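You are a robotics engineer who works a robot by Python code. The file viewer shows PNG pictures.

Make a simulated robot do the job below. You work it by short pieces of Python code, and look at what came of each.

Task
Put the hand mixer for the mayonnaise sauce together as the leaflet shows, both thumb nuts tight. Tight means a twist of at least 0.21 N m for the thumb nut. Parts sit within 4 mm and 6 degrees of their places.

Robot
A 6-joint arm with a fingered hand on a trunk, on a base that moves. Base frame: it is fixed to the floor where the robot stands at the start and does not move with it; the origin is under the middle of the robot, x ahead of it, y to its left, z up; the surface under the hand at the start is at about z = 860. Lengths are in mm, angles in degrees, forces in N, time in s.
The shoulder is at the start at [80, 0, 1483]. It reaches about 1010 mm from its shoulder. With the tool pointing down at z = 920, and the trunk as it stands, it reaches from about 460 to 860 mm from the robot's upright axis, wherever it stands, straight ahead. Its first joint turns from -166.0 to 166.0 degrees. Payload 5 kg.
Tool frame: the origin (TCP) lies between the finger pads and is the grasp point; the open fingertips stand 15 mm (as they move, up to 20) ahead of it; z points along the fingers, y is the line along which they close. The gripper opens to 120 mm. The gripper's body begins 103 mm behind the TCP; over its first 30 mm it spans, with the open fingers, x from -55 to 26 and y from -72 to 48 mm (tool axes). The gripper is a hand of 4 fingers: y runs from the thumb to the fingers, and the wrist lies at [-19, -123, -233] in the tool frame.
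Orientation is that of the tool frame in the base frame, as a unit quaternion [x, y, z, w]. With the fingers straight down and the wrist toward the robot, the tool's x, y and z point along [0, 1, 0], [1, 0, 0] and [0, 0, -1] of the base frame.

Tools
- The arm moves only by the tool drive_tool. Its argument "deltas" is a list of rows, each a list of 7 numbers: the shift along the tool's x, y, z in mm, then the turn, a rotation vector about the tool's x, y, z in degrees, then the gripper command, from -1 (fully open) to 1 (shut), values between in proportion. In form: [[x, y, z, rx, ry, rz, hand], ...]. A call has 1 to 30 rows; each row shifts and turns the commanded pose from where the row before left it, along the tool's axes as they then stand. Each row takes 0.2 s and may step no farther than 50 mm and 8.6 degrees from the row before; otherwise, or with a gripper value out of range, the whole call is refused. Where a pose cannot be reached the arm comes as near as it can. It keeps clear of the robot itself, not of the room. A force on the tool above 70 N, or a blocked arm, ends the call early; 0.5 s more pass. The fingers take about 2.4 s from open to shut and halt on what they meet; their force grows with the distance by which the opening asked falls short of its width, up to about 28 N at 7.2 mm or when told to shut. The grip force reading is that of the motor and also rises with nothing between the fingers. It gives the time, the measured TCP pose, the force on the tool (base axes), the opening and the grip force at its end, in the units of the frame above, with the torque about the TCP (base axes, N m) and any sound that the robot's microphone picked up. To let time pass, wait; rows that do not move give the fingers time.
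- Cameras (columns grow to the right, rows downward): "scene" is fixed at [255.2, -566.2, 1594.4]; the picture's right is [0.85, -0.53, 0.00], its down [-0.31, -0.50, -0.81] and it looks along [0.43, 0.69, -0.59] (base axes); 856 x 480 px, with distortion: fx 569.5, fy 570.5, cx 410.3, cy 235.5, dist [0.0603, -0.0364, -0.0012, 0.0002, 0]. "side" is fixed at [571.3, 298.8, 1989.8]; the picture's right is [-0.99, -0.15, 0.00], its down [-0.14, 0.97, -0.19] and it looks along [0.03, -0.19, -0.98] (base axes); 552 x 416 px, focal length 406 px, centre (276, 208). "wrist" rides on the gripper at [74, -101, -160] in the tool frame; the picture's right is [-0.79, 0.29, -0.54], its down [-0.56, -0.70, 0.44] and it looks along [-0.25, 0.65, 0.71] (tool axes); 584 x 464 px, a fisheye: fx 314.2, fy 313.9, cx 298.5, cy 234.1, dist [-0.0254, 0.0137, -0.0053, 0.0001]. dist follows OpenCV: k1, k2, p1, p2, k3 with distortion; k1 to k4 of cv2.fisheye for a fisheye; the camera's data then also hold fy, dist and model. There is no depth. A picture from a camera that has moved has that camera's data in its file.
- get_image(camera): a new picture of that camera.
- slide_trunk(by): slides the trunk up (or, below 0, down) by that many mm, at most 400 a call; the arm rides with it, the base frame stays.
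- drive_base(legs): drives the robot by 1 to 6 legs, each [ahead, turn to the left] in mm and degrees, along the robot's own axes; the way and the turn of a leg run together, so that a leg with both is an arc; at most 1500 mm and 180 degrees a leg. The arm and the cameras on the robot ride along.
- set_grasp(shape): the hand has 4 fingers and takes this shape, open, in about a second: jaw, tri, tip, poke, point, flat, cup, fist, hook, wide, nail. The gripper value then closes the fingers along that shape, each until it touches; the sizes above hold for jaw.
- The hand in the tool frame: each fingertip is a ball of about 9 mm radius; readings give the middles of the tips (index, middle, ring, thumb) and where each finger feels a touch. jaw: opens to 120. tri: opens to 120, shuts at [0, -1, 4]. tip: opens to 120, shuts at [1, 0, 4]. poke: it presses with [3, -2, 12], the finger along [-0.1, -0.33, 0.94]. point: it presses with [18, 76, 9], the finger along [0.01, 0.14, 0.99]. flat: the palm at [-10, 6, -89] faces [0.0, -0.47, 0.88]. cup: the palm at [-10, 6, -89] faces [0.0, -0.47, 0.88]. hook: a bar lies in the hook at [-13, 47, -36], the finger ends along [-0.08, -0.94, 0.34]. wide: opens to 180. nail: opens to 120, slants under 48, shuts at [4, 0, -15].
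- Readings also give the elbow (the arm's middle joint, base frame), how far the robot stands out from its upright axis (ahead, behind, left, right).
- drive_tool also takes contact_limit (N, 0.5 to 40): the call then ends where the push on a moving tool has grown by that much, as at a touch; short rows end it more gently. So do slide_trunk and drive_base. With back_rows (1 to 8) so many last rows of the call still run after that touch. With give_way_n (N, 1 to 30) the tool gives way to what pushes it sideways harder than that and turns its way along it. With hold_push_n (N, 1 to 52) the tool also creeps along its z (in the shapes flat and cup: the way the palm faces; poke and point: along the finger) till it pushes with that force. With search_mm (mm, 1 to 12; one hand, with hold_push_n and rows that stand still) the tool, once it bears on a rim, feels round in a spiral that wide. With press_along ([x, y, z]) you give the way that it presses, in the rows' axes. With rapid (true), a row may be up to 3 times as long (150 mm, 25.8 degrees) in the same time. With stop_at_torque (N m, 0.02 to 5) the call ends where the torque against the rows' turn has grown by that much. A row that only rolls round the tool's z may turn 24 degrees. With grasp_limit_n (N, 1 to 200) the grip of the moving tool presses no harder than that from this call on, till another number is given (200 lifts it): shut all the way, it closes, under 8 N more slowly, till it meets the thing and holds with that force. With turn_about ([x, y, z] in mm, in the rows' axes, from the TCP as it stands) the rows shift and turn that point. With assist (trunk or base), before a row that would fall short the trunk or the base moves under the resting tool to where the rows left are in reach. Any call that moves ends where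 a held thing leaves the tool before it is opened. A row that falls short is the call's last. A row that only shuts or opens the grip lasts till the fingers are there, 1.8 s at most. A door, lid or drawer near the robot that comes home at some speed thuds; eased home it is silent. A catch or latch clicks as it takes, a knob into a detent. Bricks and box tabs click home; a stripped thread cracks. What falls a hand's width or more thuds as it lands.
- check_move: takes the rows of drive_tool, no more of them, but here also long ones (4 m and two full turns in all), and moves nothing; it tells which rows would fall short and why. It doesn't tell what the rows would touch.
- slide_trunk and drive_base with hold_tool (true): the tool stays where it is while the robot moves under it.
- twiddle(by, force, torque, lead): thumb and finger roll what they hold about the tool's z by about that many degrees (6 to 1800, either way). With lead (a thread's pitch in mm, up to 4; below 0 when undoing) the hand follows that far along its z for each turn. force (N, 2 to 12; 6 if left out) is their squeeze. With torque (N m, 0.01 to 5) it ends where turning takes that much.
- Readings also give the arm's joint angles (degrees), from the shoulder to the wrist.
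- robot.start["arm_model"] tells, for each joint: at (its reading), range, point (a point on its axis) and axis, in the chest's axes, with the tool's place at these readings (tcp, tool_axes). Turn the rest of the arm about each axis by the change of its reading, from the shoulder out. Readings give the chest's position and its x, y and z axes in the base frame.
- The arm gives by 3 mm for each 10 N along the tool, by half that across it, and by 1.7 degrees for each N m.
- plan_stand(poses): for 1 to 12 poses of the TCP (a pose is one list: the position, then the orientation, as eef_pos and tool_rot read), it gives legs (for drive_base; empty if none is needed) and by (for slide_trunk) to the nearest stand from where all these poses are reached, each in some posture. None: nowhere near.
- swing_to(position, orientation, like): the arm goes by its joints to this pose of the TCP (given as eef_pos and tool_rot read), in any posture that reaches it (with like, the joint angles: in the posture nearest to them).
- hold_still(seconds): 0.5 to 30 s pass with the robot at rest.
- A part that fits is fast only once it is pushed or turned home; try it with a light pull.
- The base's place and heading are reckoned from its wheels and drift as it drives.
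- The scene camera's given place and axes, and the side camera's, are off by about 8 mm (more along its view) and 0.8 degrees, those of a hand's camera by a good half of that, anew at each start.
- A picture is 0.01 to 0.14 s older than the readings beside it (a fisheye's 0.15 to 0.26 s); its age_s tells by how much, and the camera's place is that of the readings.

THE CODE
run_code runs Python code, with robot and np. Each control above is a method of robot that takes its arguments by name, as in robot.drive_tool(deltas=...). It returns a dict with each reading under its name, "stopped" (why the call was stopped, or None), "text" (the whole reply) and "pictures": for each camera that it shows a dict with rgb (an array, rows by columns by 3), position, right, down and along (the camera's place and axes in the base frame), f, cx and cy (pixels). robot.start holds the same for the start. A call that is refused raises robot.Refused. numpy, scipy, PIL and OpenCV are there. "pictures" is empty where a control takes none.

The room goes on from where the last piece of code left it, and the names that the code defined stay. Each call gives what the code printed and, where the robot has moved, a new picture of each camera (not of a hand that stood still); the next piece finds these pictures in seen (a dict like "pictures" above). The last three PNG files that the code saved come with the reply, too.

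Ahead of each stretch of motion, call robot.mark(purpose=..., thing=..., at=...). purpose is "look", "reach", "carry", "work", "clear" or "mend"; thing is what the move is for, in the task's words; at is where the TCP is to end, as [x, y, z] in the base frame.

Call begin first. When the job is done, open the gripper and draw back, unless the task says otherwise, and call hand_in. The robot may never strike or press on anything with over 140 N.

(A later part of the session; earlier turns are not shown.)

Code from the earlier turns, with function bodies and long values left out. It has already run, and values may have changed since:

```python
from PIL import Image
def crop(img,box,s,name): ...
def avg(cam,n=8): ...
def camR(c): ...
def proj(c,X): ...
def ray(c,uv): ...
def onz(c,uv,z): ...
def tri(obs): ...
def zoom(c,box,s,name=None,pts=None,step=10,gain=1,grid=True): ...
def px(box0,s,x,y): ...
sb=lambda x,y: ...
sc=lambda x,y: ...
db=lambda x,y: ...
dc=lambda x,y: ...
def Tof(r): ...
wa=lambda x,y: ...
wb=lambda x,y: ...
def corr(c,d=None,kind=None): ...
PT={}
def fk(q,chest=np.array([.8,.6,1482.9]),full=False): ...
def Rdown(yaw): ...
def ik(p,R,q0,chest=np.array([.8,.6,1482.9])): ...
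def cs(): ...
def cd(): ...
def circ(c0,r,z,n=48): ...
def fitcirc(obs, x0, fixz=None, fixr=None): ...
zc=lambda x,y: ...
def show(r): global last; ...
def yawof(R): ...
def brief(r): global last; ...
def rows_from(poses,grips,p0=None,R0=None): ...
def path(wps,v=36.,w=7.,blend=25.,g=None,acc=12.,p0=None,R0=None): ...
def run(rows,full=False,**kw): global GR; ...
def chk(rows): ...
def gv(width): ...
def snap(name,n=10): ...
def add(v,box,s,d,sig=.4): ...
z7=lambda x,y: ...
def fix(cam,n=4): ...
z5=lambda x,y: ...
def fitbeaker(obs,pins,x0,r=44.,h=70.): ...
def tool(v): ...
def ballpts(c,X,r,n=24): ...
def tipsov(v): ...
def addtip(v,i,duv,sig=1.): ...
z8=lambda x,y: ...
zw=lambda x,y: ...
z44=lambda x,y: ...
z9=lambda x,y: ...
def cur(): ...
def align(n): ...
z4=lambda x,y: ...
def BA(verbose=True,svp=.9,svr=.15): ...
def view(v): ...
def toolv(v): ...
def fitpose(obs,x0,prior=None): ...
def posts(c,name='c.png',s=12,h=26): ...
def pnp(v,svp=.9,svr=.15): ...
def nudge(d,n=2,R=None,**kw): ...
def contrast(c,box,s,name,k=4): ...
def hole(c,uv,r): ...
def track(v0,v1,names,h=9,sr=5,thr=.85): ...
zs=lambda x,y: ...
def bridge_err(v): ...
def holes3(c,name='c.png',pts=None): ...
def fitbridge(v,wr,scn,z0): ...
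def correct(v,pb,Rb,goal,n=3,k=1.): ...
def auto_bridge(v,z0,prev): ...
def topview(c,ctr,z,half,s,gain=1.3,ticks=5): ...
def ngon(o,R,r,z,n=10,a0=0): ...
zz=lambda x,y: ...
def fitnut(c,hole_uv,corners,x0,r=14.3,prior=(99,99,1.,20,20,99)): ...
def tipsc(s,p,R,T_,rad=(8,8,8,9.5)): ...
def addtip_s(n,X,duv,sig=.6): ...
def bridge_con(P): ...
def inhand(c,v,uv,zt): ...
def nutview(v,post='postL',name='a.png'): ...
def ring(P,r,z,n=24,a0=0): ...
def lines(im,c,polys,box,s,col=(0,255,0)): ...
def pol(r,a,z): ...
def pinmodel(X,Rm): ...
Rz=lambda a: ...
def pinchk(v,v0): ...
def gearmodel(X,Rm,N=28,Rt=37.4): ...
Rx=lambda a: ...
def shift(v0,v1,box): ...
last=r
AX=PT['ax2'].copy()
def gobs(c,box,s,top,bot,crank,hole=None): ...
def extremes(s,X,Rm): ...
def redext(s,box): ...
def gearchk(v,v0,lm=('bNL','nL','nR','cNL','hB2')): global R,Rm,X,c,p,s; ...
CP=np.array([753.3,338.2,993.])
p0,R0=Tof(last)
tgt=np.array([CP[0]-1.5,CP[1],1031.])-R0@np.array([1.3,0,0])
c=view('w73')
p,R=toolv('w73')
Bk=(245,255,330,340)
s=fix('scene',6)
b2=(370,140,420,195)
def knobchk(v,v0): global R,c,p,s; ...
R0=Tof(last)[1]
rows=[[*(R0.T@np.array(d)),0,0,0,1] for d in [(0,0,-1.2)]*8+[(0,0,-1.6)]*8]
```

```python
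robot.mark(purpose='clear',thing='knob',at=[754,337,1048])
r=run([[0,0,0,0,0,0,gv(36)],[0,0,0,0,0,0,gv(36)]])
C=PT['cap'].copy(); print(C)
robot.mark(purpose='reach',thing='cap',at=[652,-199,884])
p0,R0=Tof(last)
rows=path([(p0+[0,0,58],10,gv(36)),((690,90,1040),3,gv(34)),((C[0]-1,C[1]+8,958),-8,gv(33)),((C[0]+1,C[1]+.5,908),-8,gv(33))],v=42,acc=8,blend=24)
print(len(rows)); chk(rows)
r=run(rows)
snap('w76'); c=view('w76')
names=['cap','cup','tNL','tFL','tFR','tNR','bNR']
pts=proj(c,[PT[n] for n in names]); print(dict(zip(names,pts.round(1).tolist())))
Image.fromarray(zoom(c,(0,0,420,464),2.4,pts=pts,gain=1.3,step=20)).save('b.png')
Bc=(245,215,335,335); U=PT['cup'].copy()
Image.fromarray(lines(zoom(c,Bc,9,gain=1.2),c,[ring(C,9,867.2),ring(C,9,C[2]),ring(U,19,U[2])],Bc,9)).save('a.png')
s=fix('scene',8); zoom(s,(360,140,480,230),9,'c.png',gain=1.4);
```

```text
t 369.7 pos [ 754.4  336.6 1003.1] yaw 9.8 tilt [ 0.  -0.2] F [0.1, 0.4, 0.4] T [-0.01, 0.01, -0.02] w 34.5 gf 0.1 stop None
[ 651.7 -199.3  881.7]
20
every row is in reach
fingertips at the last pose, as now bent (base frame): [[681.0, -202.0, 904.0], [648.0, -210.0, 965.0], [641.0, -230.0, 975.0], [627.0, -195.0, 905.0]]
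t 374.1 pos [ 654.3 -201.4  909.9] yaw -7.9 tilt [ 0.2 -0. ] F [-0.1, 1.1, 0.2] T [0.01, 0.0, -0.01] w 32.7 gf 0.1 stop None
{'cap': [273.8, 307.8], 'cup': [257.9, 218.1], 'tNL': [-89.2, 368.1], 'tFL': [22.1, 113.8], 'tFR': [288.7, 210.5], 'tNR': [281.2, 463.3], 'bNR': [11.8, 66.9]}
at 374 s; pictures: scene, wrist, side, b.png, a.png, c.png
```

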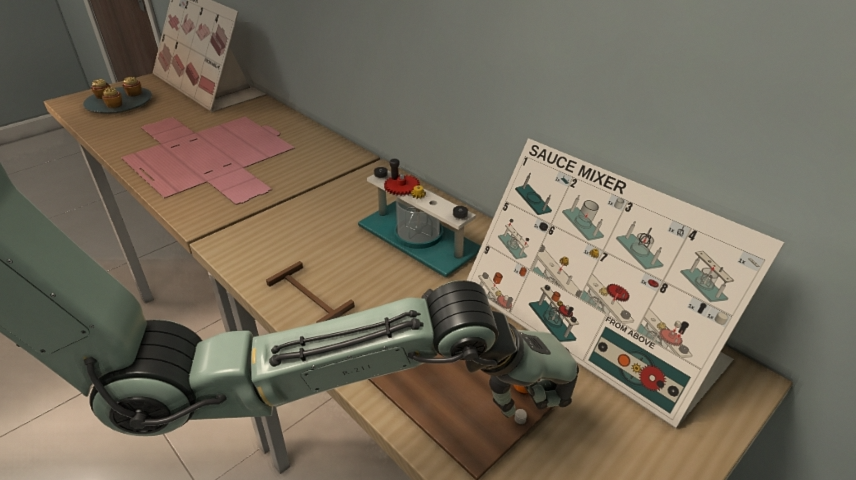

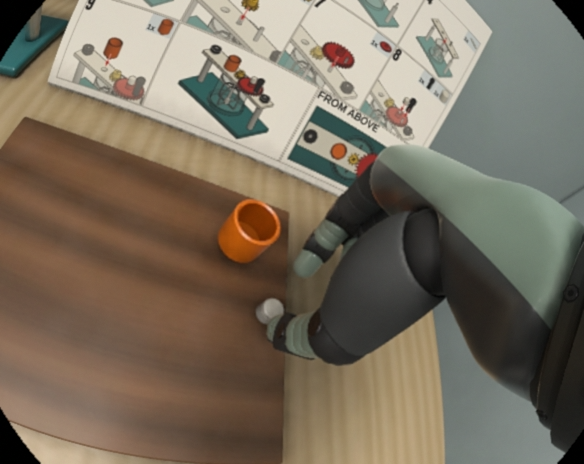

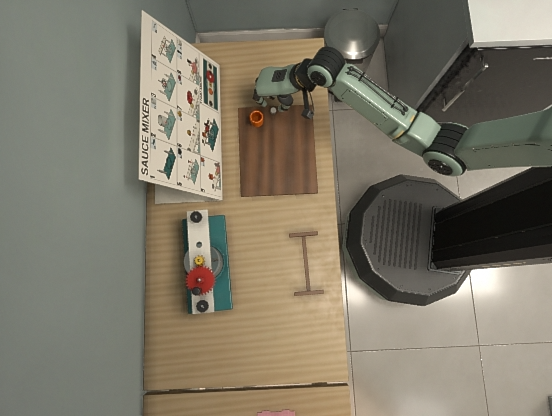

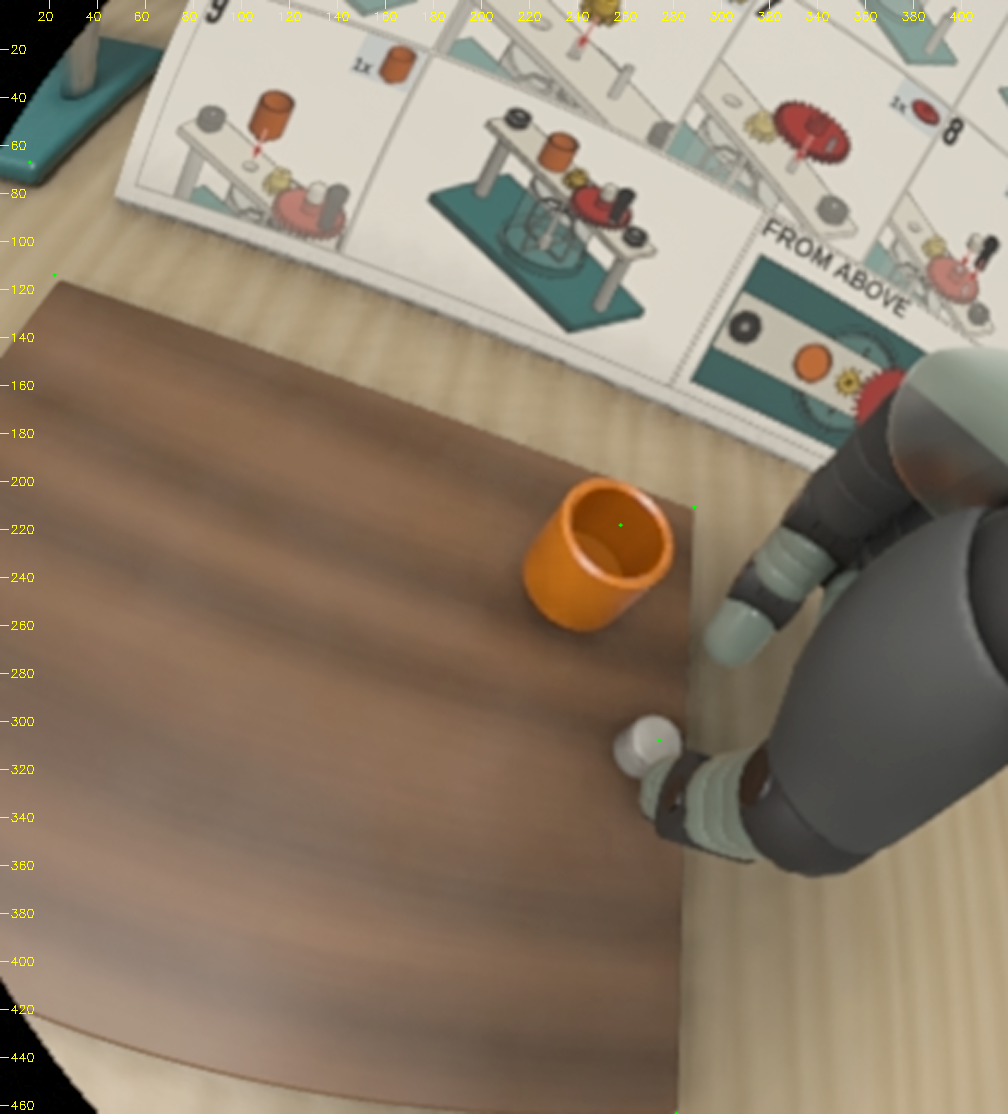

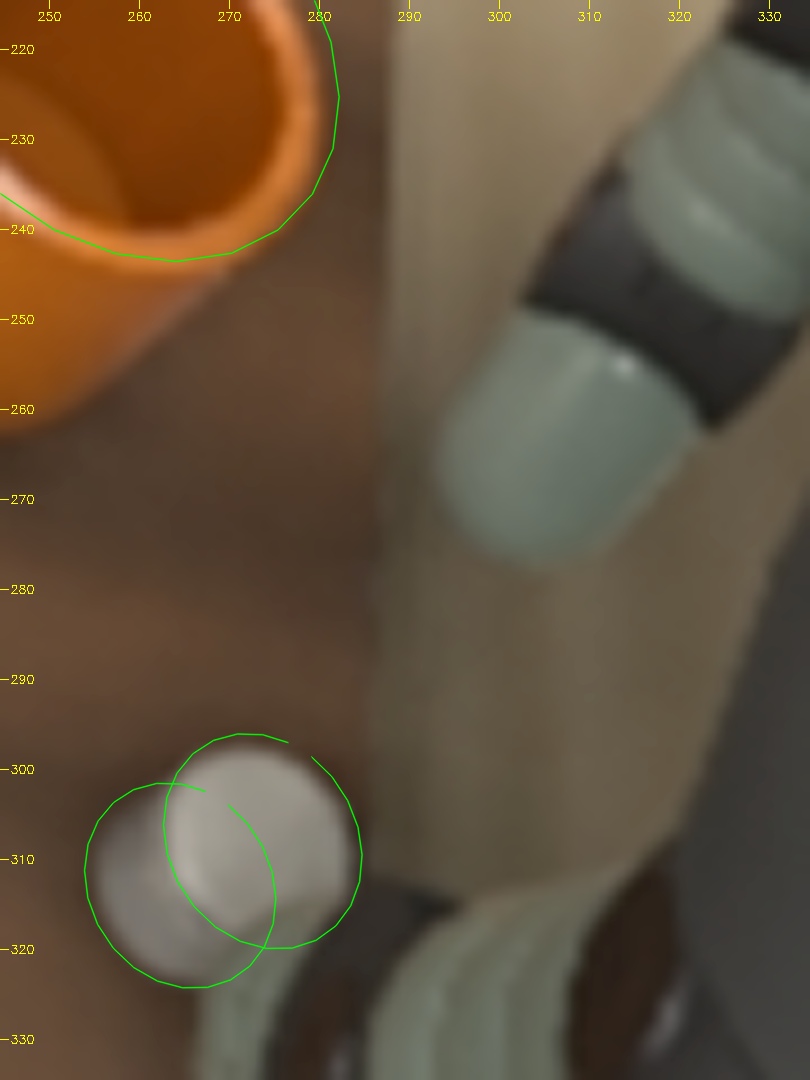

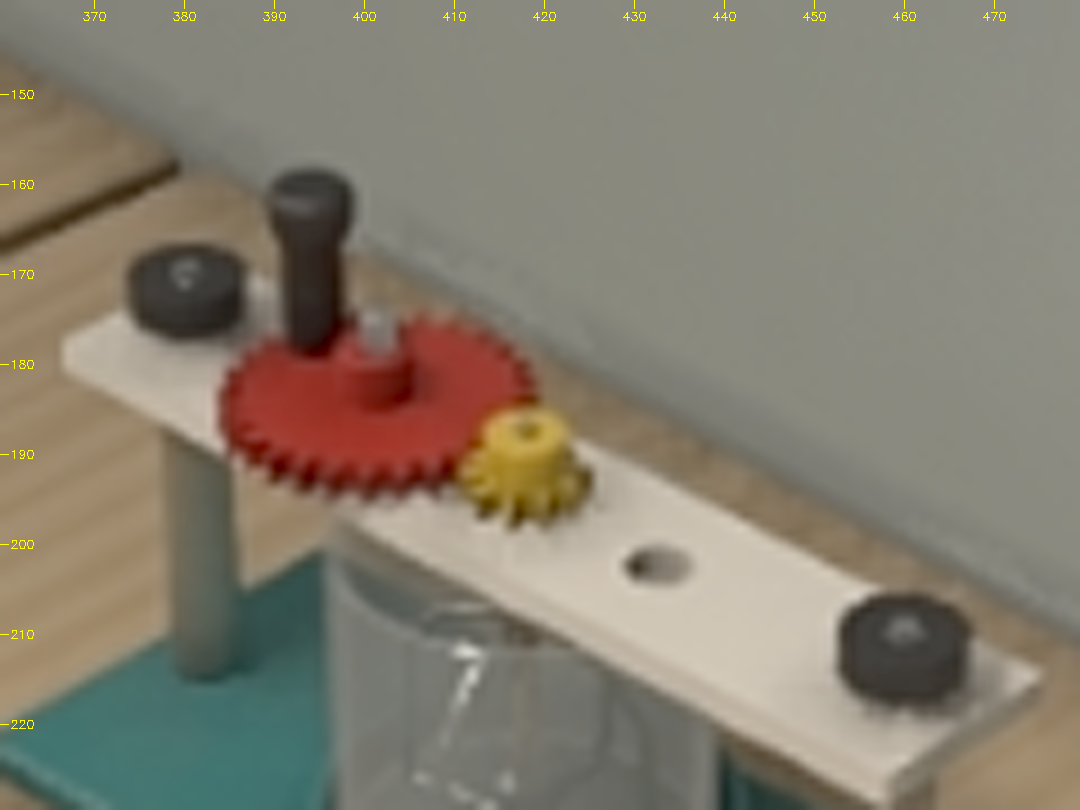

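```python
add('w76',(0,0),2.4,{'tFL':(61,280,.7),'tFR':(694,510,.6),'bNR':(33,168,1.),'cup':(617,533,.5)})
add('w76',(245,215),9,{'cap':(259,843,.5)})
BA(['cap','cup','tFR','tFL','ax2','hB2','postL','postR'])
c=view('w76'); p,R=toolv('w76'); C=PT['cap'].copy(); U=PT['cup'].copy(); print(p,Tof(last)[0],(C-p)@R)
Bc=(205,190,295,330)
Image.fromarray(lines(zoom(c,Bc,8,gain=1.2),c,[ring(C,8,867.2),ring(C,8,C[2]),ring(U,18,U[2]),ring(U,18,U[2]-32)],Bc,8)).save('a.png')
s0=cs(); bb=(500,352,552,432); Image.fromarray(lines(zoom(s0,bb,13,gain=1.3),s0,[ring(C,8,867.2),ring(C,8,C[2]),ring(U,18,U[2]),ring(U,18,U[2]-32)],bb,13)).save('b.png')
c3=view('w53'); bb=(405,350,475,450); Image.fromarray(lines(zoom(c3,bb,11,gain=1.3),c3,[ring(C,8,867.2),ring(C,8,C[2]),ring(U,18,U[2]),ring(U,18,U[2]-32),ring(U,6.5,867.2)],bb,11)).save('c.png')
```

```text
wrist [1.73, 2.41, -2.76, -0.08, 0.2, -0.12]
ax2 [754.7 311.6 999.7] [0.4 0.4 0.6]
cap [ 652.  -199.1  881.3] [0.5 0.5 0.8]
cup [ 693.6 -159.1  909.8] [0.7 0.5 0.9]
hB2 [776.2 226.2 970.6] [0.4 0.3 0.6]
postL [738.9 372.2 986.6] [0.4 0.4 0.6]
postR [793.6 159.5 986.6] [0.4 0.4 0.6]
tFL [704.9  66.  866.5] [0.4 0.4 0.6]
tFR [ 756.9 -197.2  866.6] [0.6 0.6 0.7]
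side rms 0.39 [0] [('postL', [-1.1, 0.2]), ('postR', [-1.0, -0.7])]
w0 rms 0.30 [0.92, -0.41, 0.34, -0.06, -0.01, -0.11] [('bNL', [0.1, -1.0])]
w37 rms 1.02 [0.62, 0.57, -0.88, 0.05, -0.0, -0.06] [('cNL', [2.8, -1.8])]
w42 rms 0.65 [2.07, 1.77, 0.67, -0.11, -0.03, -0.02] [('cNL', [0.4, 1.3])]
w70 rms 0.73 [0.87, -1.09, 0.13, -0.26, -0.19, -0.06] [('bNR', [0.6, -2.1])]
w73 rms 0.34 [-0.5, 0.21, 1.56, 0.01, 0.03, 0.36] [('bNL', [0.8, 0.3])]
[ 653.8 -200.2  912.3] [ 654.3 -201.4  909.9] [ 0.8 -2.  31. ]
at 374 s; pictures: a.png, b.png, c.png
```

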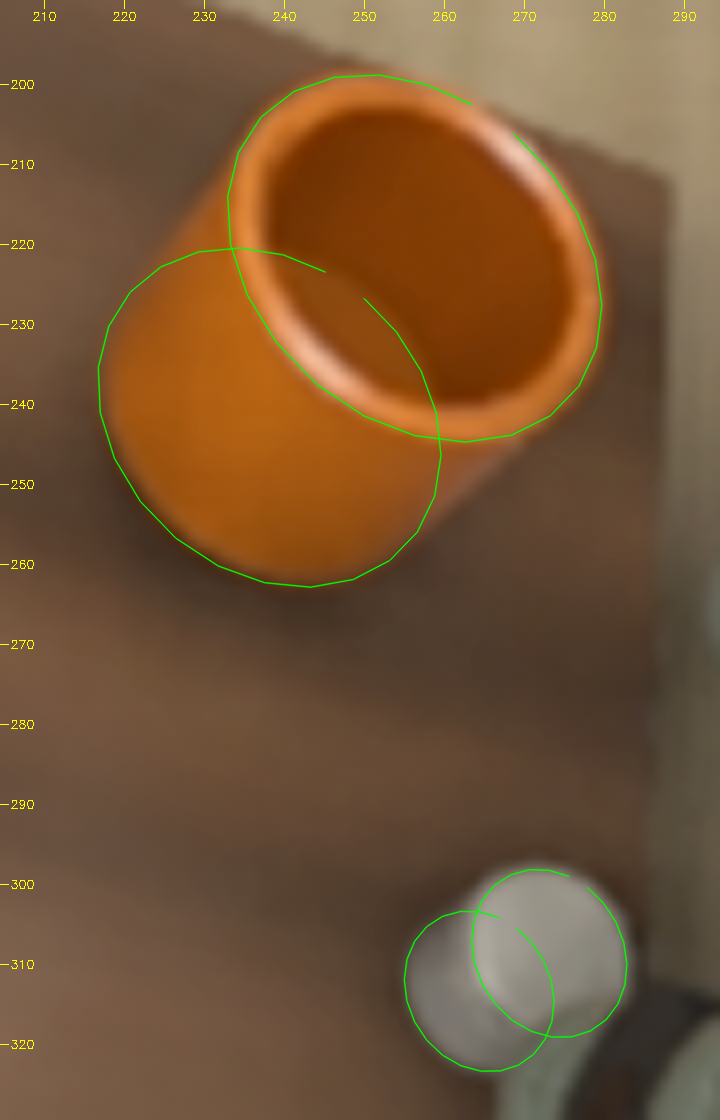

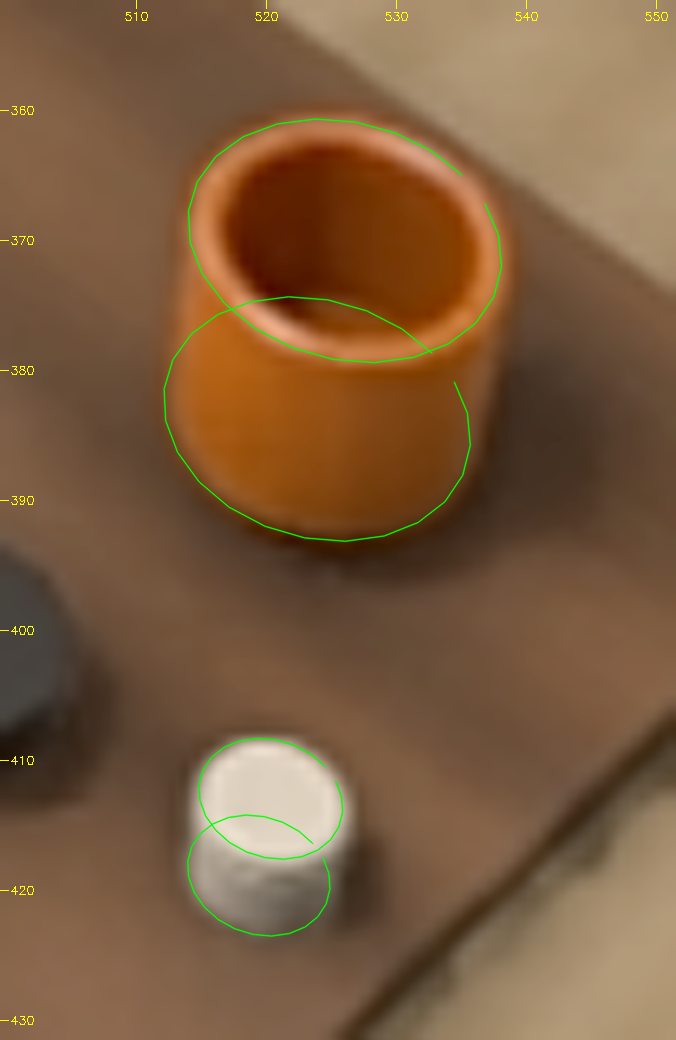

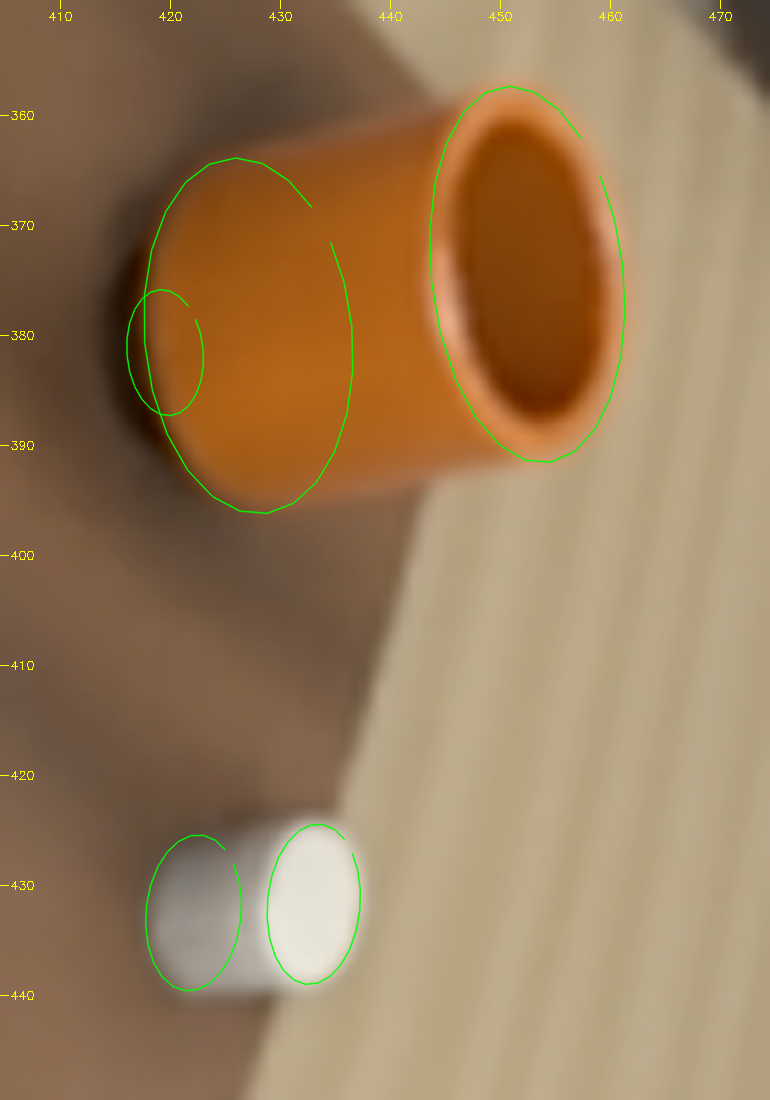

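```python
p0,R0=Tof(last); Rg=Rdown(-8)@Rx(-.7)
dlt=C-Rg@np.array([1.1,-.7,3.5])-p; print(dlt)
rows=path([(p0+dlt*[1,1,.5],Rg),(p0+dlt,Rg,gv(29))],v=7,acc=2.5,blend=6,w=2)
r=run(rows,contact_limit=2.)
snap('w77'); track('w76','w77',['tFL','tFR','cup','cap'],h=9,sr=6,thr=.8)
c=view('w77'); p,R=toolv('w77'); print(p,Tof(last)[0],(C-p)@R,last['fingertips'],last.get('touch'))
Bc=(260,255,330,325)
Image.fromarray(lines(zoom(c,Bc,12,gain=1.2),c,[ring(C,8,867.2),ring(C,8,C[2])],Bc,12)).save('a.png')
```

```text
[ -1.3  -0.1 -27.5]
t 376.1 pos [ 653.8 -200.7  883. ] yaw -8.0 tilt [ 0.6 -0.2] F [-0.6, -0.4, 0.2] T [0.02, 0.03, 0.02] w 28.3 gf 0.1 stop stopped in row 6: the force on the tool changed by as much as was asked; the commanded pose now lies on the row's line, as far along as the tool got
tFL 1.00 [ 1.  -1.2]; tFR 0.77 [ 1.5 -0.5]; cup 0.77 [-6.  2.]; cap 0.92 [2. 0.]; 
w77 [-0.86, 0.61, 1.26, 0.01, 0.07, 0.1] [-0.   0.4 -0.2 -0.2]
[ 653.6 -199.2  882.5] [ 653.8 -200.7  883. ] [-0.1 -1.6  1.3] [[1.7, 24.1, 5.0], [-11.5, -5.3, -54.0], [-33.6, -9.0, -66.3], [0.1, -24.9, 4.0]] [None, None, None, [4.9, -28.8, 15.6]]
at 376 s; pictures: scene, wrist, side, a.png
```

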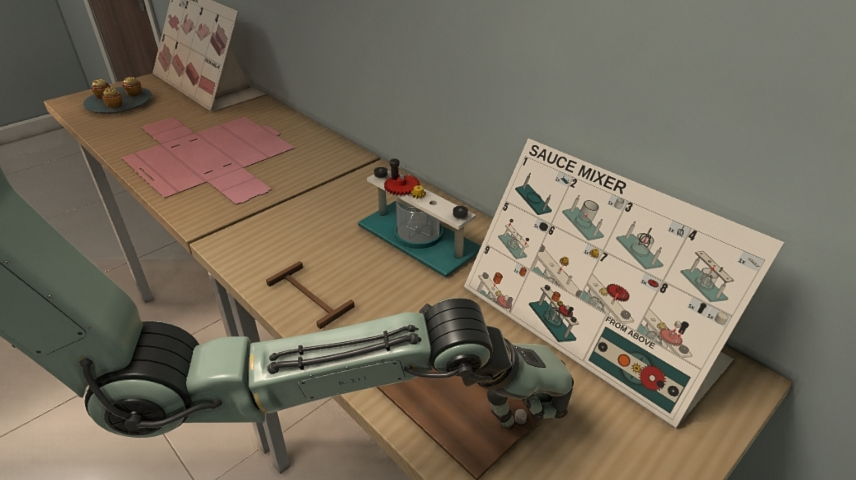

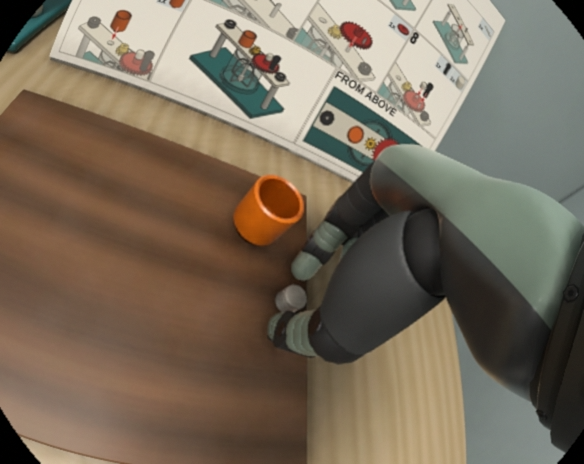

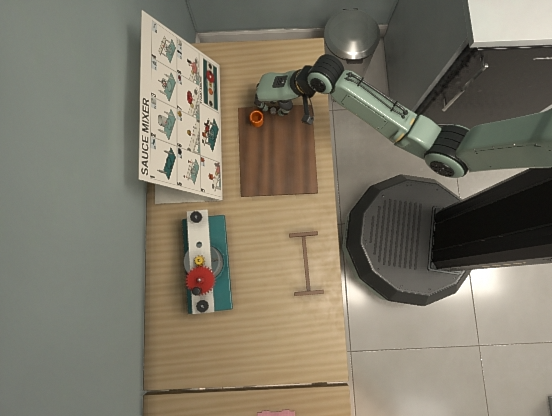

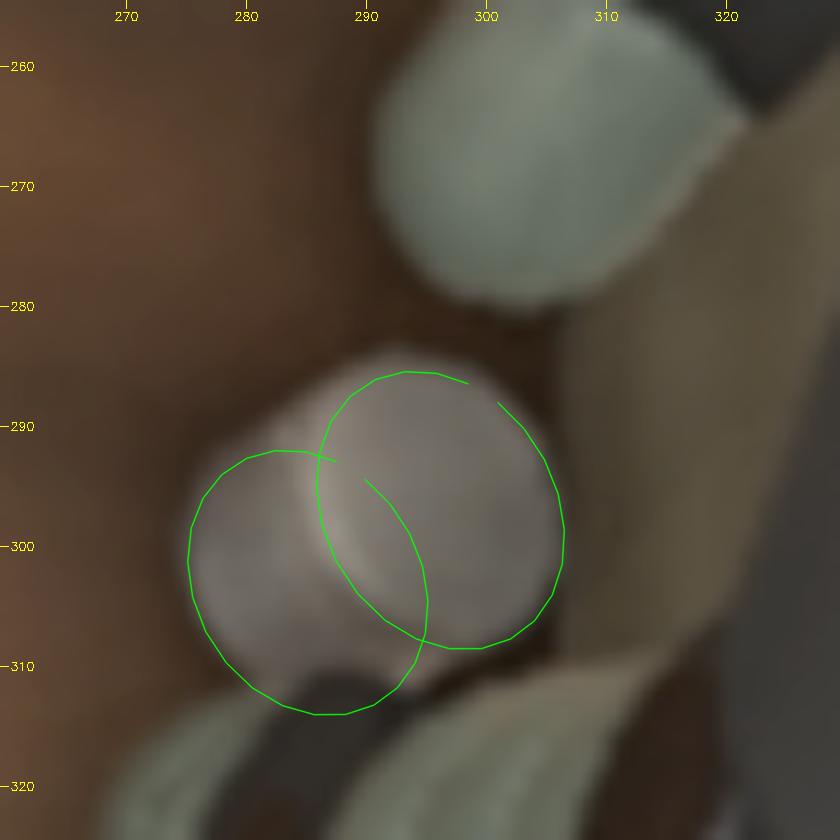

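```python
r=run([[0,0,0,0,0,0,gv(23)]]+[[0,0,0,0,0,0,1]]*8,grasp_limit_n=6)
print(last['fingertips'],last.get('touch'))
snap('w78'); c=view('w78'); p,R=toolv('w78'); print(p,Tof(last)[0],(C-p)@R)
Image.fromarray(np.hstack([zoom(view('w77'),Bc,10,gain=1.2),zoom(c,Bc,10,gain=1.2)])).save('a.png')
```

```text
t 378.4 pos [ 653.9 -200.9  882.8] yaw -8.0 tilt [ 0.7 -0.3] F [-0.3, 0.2, 0.1] T [-0.02, -0.01, 0.02] w 16.9 gf 6.1 stop None
[[1.9, 14.8, 3.9], [-11.4, -3.5, -67.6], [-33.1, -6.0, -76.2], [0.3, -16.9, 2.6]] [[1.1, 8.3, 4.1], None, None, [-0.2, -9.1, 3.2]]
[ 653.8 -200.2  883.4] [ 653.9 -200.9  882.8] [ 0.8 -1.9  2.1]
at 378 s; pictures: scene, wrist, side, a.png
```

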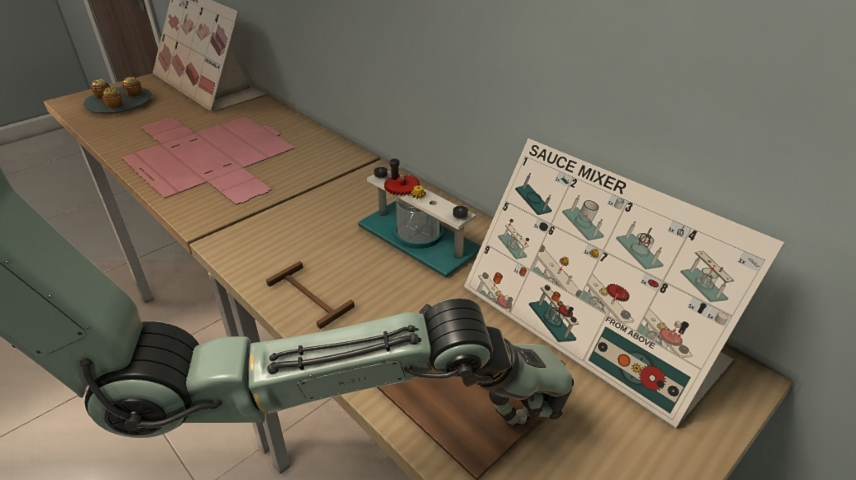

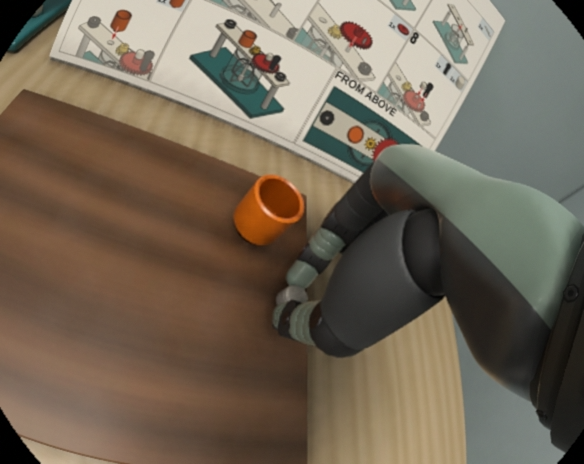

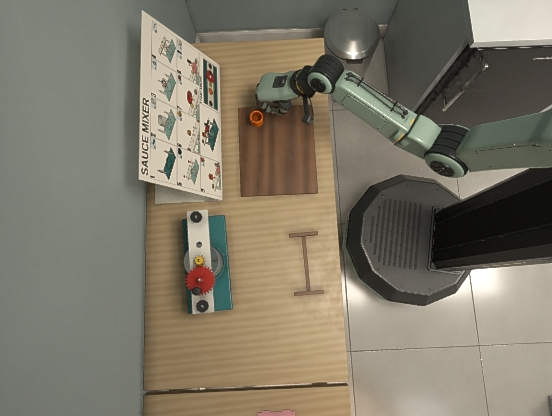

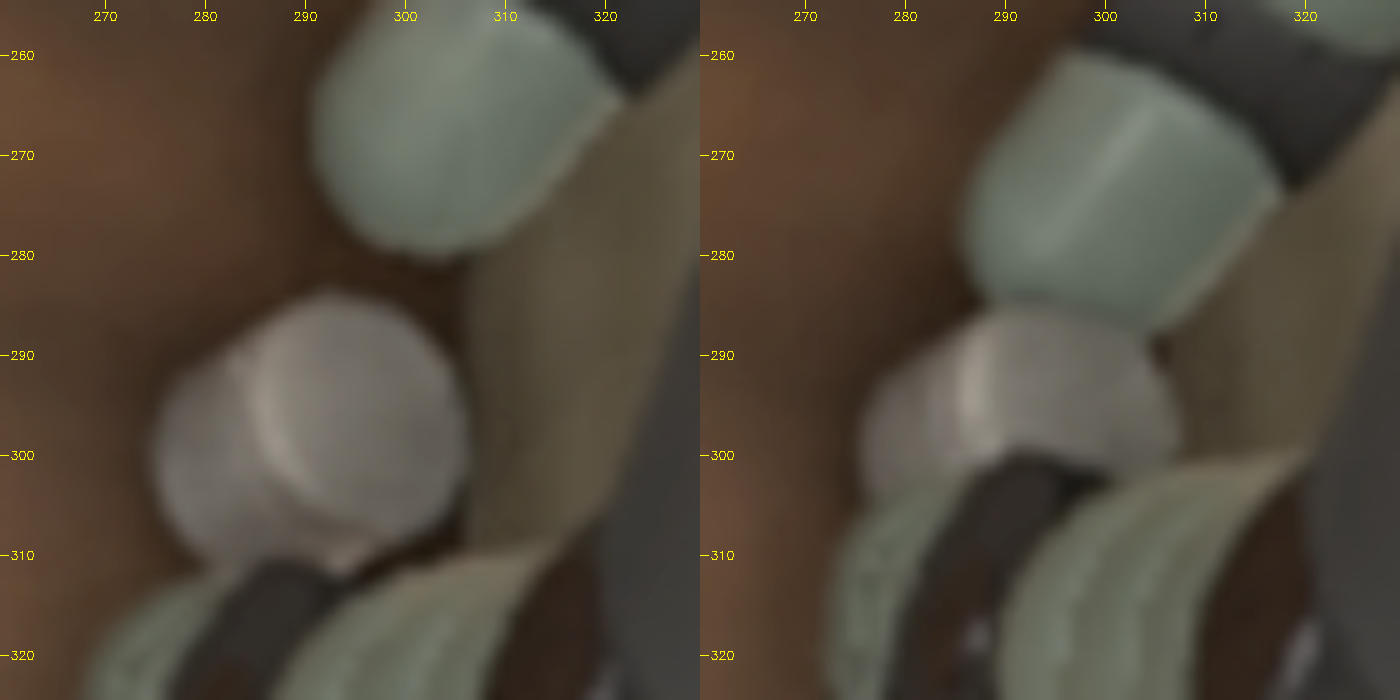

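```python
AX=PT['ax2'].copy()
robot.mark(purpose='carry',thing='cap',at=[755,312,1006])
p0,R0=Tof(last); Rt=Rz(11)@R0
tgt=np.array([AX[0]-1.,AX[1]-1.5,1024.])-Rt@np.array([0,-1.2,0])
rows=path([(p0+[-2,0,70],R0),((680,60,1035),Rz(6)@R0),(tgt+[-5,-22,18],Rt),(tgt,Rt)],v=36,acc=3.5,blend=24)
print(len(rows)); chk(rows)
r=run(rows)
print(last['fingertips'],last['touch'])
snap('w79'); track('w74','w79',['bNL','bNR','nL','nR','cNL','hB2'],h=13,sr=6)
c=view('w79'); p,R=toolv('w79'); print(p,Tof(last)[0],(AX-p)@R)
Bc=(245,255,330,340)
Image.fromarray(lines(zoom(c,Bc,11,gain=1.5),c,[ring(AX,4,AX[2]),ring(AX,8.5,990.6)],Bc,11)).save('a.png')
s=fix('scene',6); b2=(378,140,428,195); zoom(s,b2,16,'b.png',gain=1.5,pts=proj(s,[AX]));
```

```text
27
every row is in reach
fingertips at the last pose, as now bent (base frame): [[769.0, 315.0, 1023.0], [750.0, 301.0, 1094.0], [750.0, 279.0, 1103.0], [738.0, 311.0, 1023.0]]
t 384.3 pos [ 756.   311.9 1025.4] yaw 3.1 tilt [0.4 0.1] F [0.5, 0.1, 0.3] T [0.02, -0.03, 0.03] w 15.6 gf 6.3 stop None
[[1.9, 14.8, 3.9], [-10.9, -3.1, -68.4], [-32.8, -4.8, -76.6], [2.1, -17.6, 3.0]] [[0.4, 7.6, 5.3], None, None, [0.5, -8.9, 3.8]]
bNL 0.99 [ 1.5 -0.5]; bNR 1.00 [ 1.  -0.5]; nL 0.99 [ 2.2 -0.5]; nR 0.98 [ 1.5 -0.5]; cNL 0.98 [ 2.8 -0.5]; hB2 0.42 [0.5 1.5]; 
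w79 [-1.36, 0.69, -0.17, 0.03, 0.09, 0.05] [ 0.6  0.1  0.6  0.   0.4  0.  -0.5  0.1 -1.3 -0.1]
[ 755.1  313.4 1025.5] [ 756.   311.9 1025.4] [-1.9 -0.6 25.8]
at 384 s; pictures: scene, wrist, side, a.png, b.png
```

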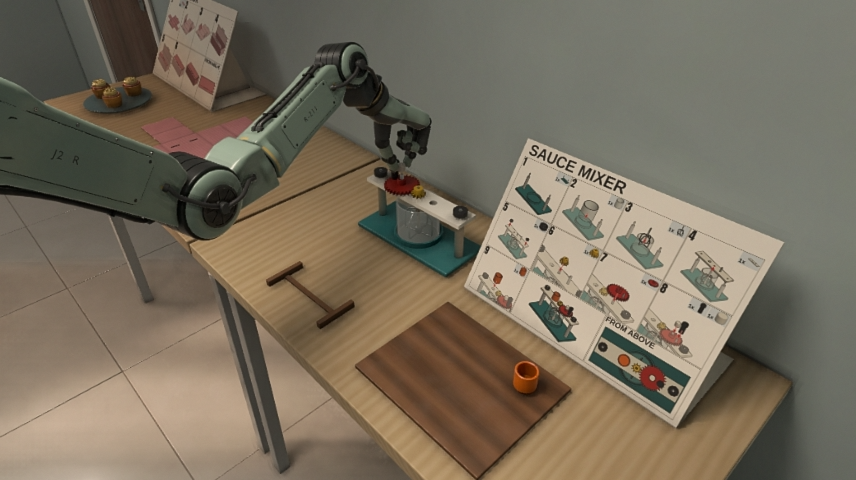

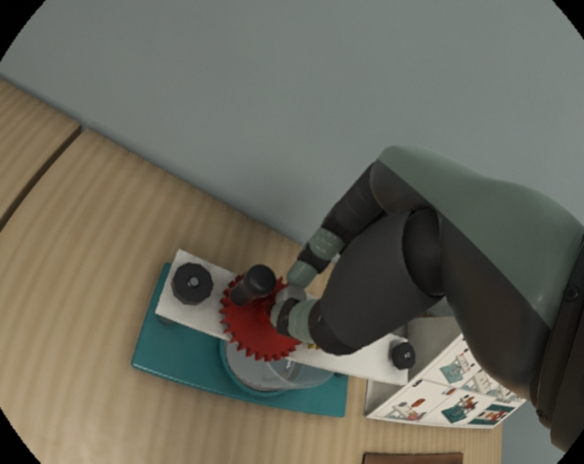

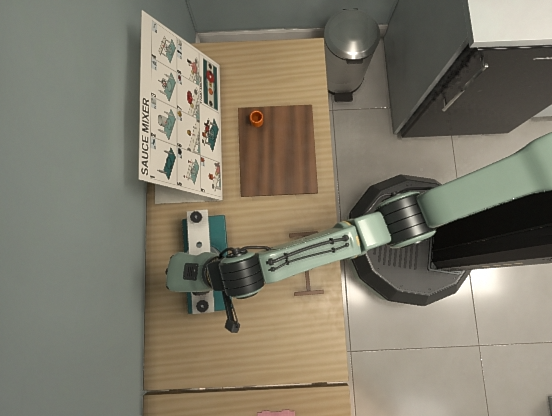

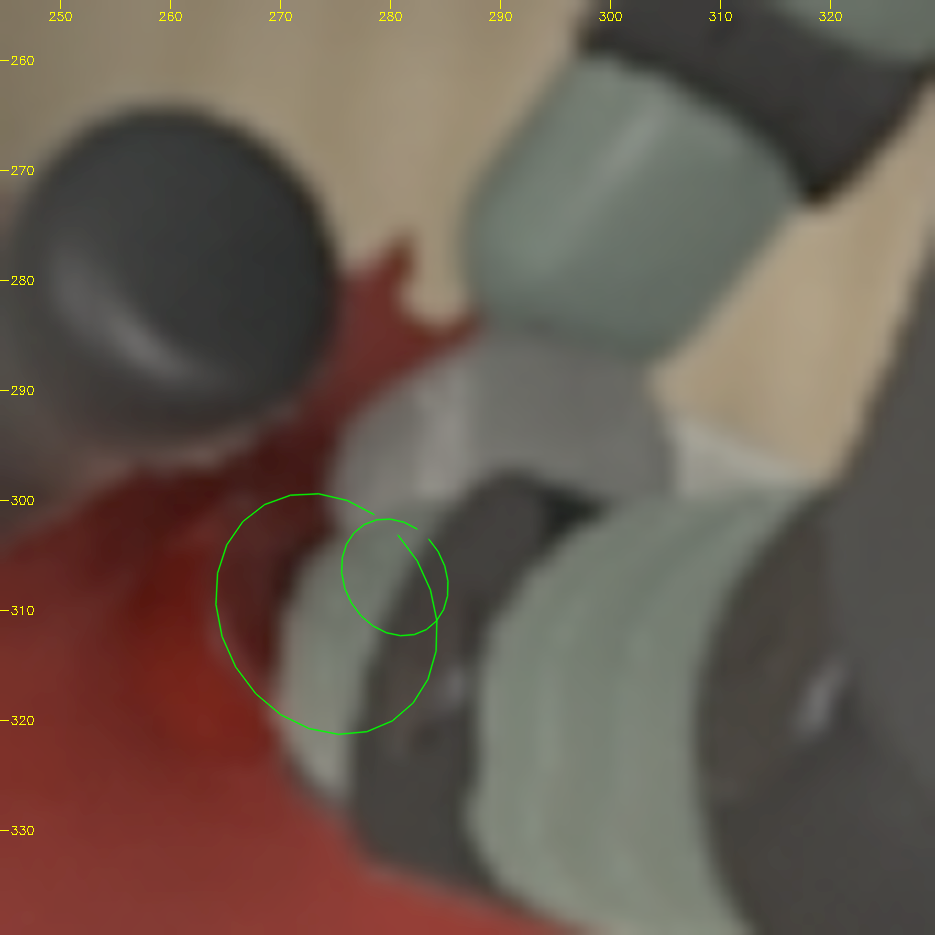

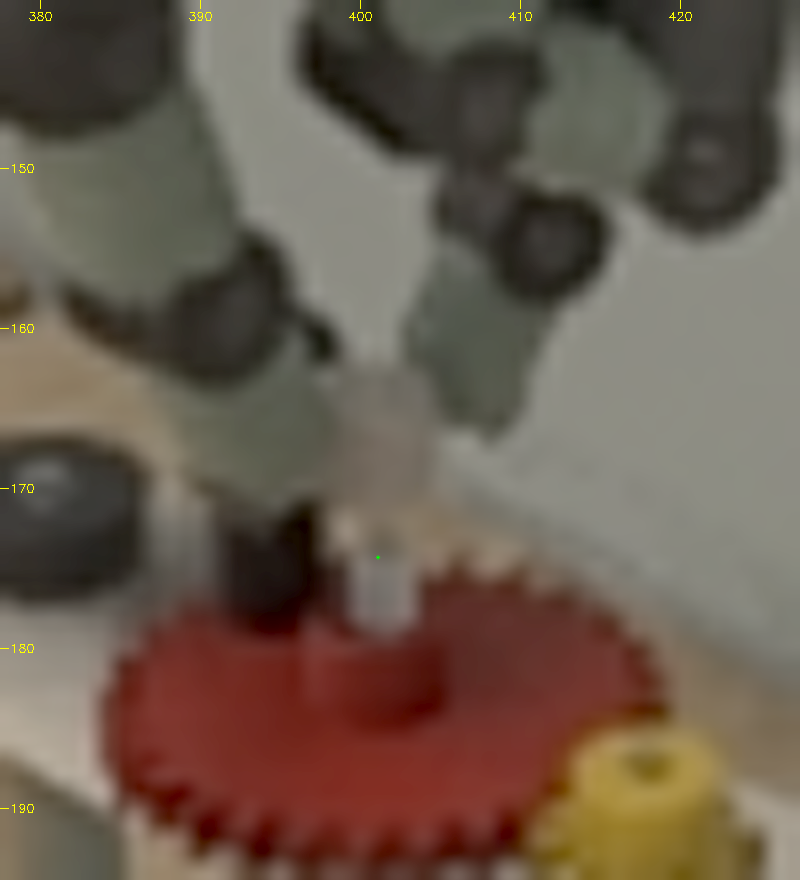

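```python
r=nudge([.3,-2.1,-6.5],3)
Ch=np.array([.5,-1.3,1.8])
def capchk(v,v0):
    global c,p,R,s
    snap(v); track(v0,v,['bNL','bNR','nL','nR','cNL'],h=13,sr=6)
    c=view(v); p,R=toolv(v); X=p+R@Ch; print(p,Tof(last)[0],'axle - cap top',AX-X,last['fingertips'][0],last['fingertips'][3],last['touch'],[shift('w79',v,b) for b in [(282,288,300,297)]])
    Image.fromarray(lines(zoom(c,Bc,11,gain=1.5),c,[ring(X,8.3,X[2]),ring(X,8.3,X[2]-14),ring(AX,8.5,990.6)],Bc,11)).save('a.png')
    s=fix('scene',6); Image.fromarray(lines(zoom(s,b2,16,gain=1.5,pts=proj(s,[AX])),s,[ring(AX,8.3,X[2]-14)],b2,16)).save('b.png')
capchk('w80','w79')
```

```text
t 385.1 pos [ 755.2  310.4 1019.8] yaw 3.1 tilt [0.4 0.1] F [0.1, 0.3, 0.0] T [0.01, -0.02, 0.01] w 16.4 gf 6.6 stop None
bNL 0.99 [0.8 1.2]; bNR 1.00 [-0.5  1. ]; nL 0.98 [0.5 1.8]; nR 0.99 [-0.8  1.2]; cNL 0.99 [0.8 1.8]; 
w80 [0.17, -1.02, -1.42, -0.12, -0.03, 0.03] [-0.7 -0.3  0.5 -0.3 -0.   0.4  0.6 -0.  -0.2 -0.2]
[ 755.7  311.6 1020.8] [ 755.2  310.4 1019.8] axle - cap top [  0.4  -0.5 -19.3] [1.9, 14.8, 3.9] [1.1, -17.4, 2.8] [[1.5, 7.6, 3.1], None, None, [0.8, -9.6, 2.7]] [(array([ 0.4, -0.5]), 0.95)]
at 385 s; pictures: scene, wrist, side, a.png, b.png
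```

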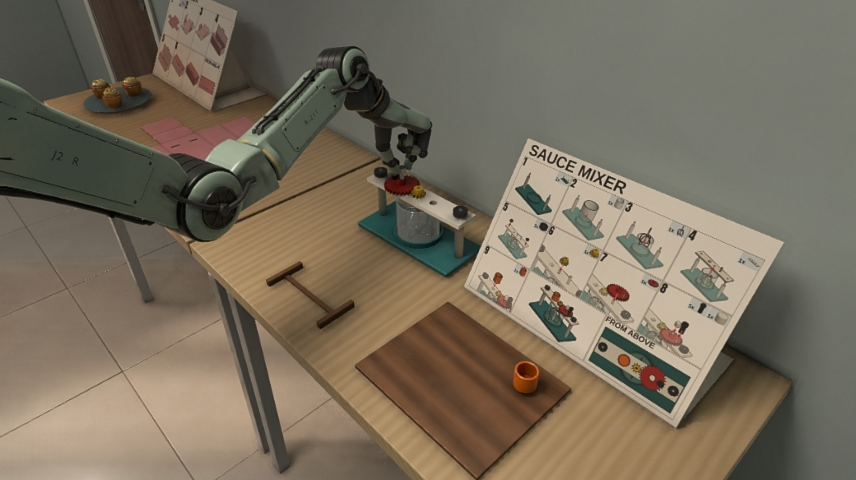

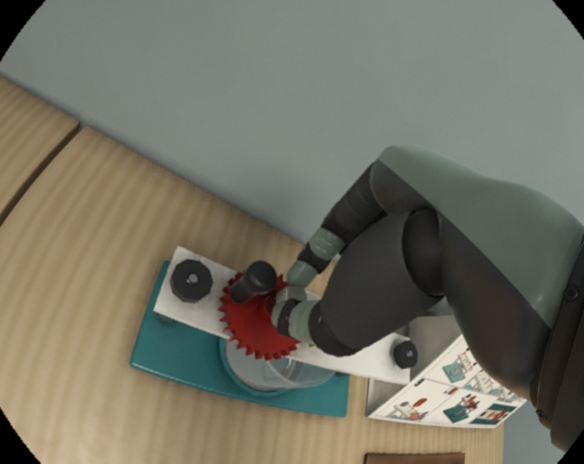

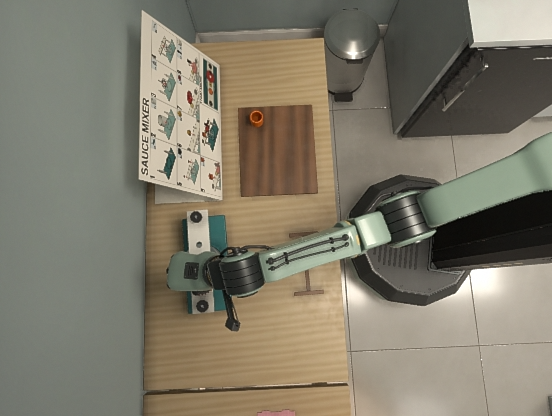

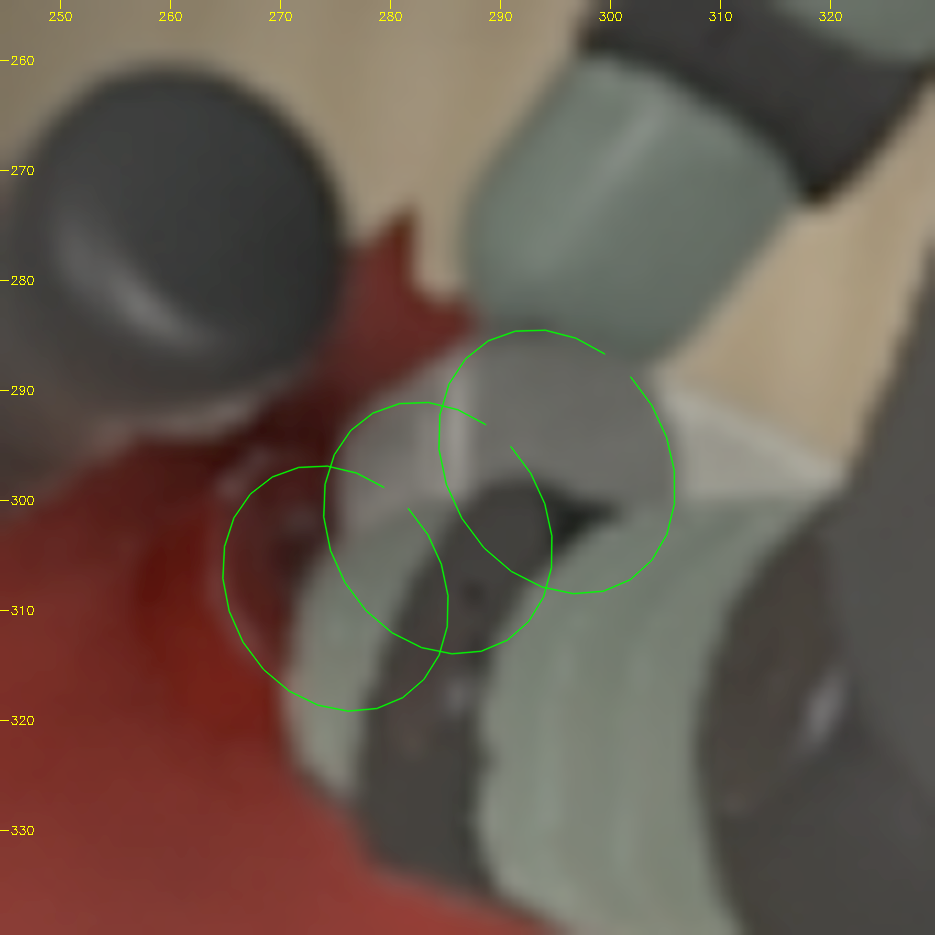

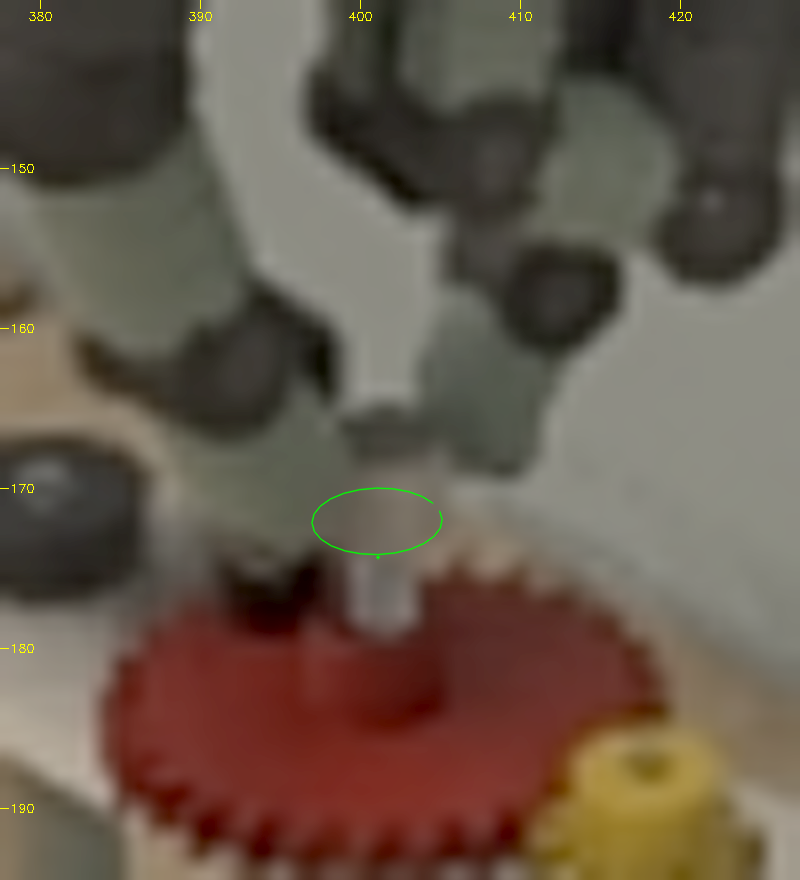

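```python
r=nudge([0,0,-18],14,contact_limit=2.)
capchk('w81','w80')
```

```text
t 387.8 pos [ 754.6  309.  1009. ] yaw 3.1 tilt [0.4 0.1] F [0.7, 0.8, -0.3] T [-0.01, -0.04, 0.02] w 15.0 gf 6.0 stop stopped in row 11: the force on the tool changed by as much as was asked; the commanded pose now lies on the row's line, as far along as the tool got
bNL 0.99 [1.2 0.2]; bNR 1.00 [0.8 0.5]; nL 0.98 [2.  0.8]; nR 0.98 [0.5 1. ]; cNL 1.00 [2.  0.8]; 
w81 [0.15, -0.59, -1.09, -0.08, 0.09, 0.12] [ 0.2  0.3 -0.4  0.  -0.3  0.3  0.6 -0.6 -0.3 -0.2]
[ 754.2  311.  1008.4] [ 754.6  309.  1009. ] axle - cap top [ 1.8  0.1 -6.9] [1.6, 15.7, 3.8] [-0.2, -16.6, 3.6] [[1.0, 8.1, 5.2], None, None, [-0.8, -8.3, 3.7]] [(array([ 0.1, -1. ]), 0.93)]
at 388 s; pictures: scene, wrist, side, a.png, b.png
```

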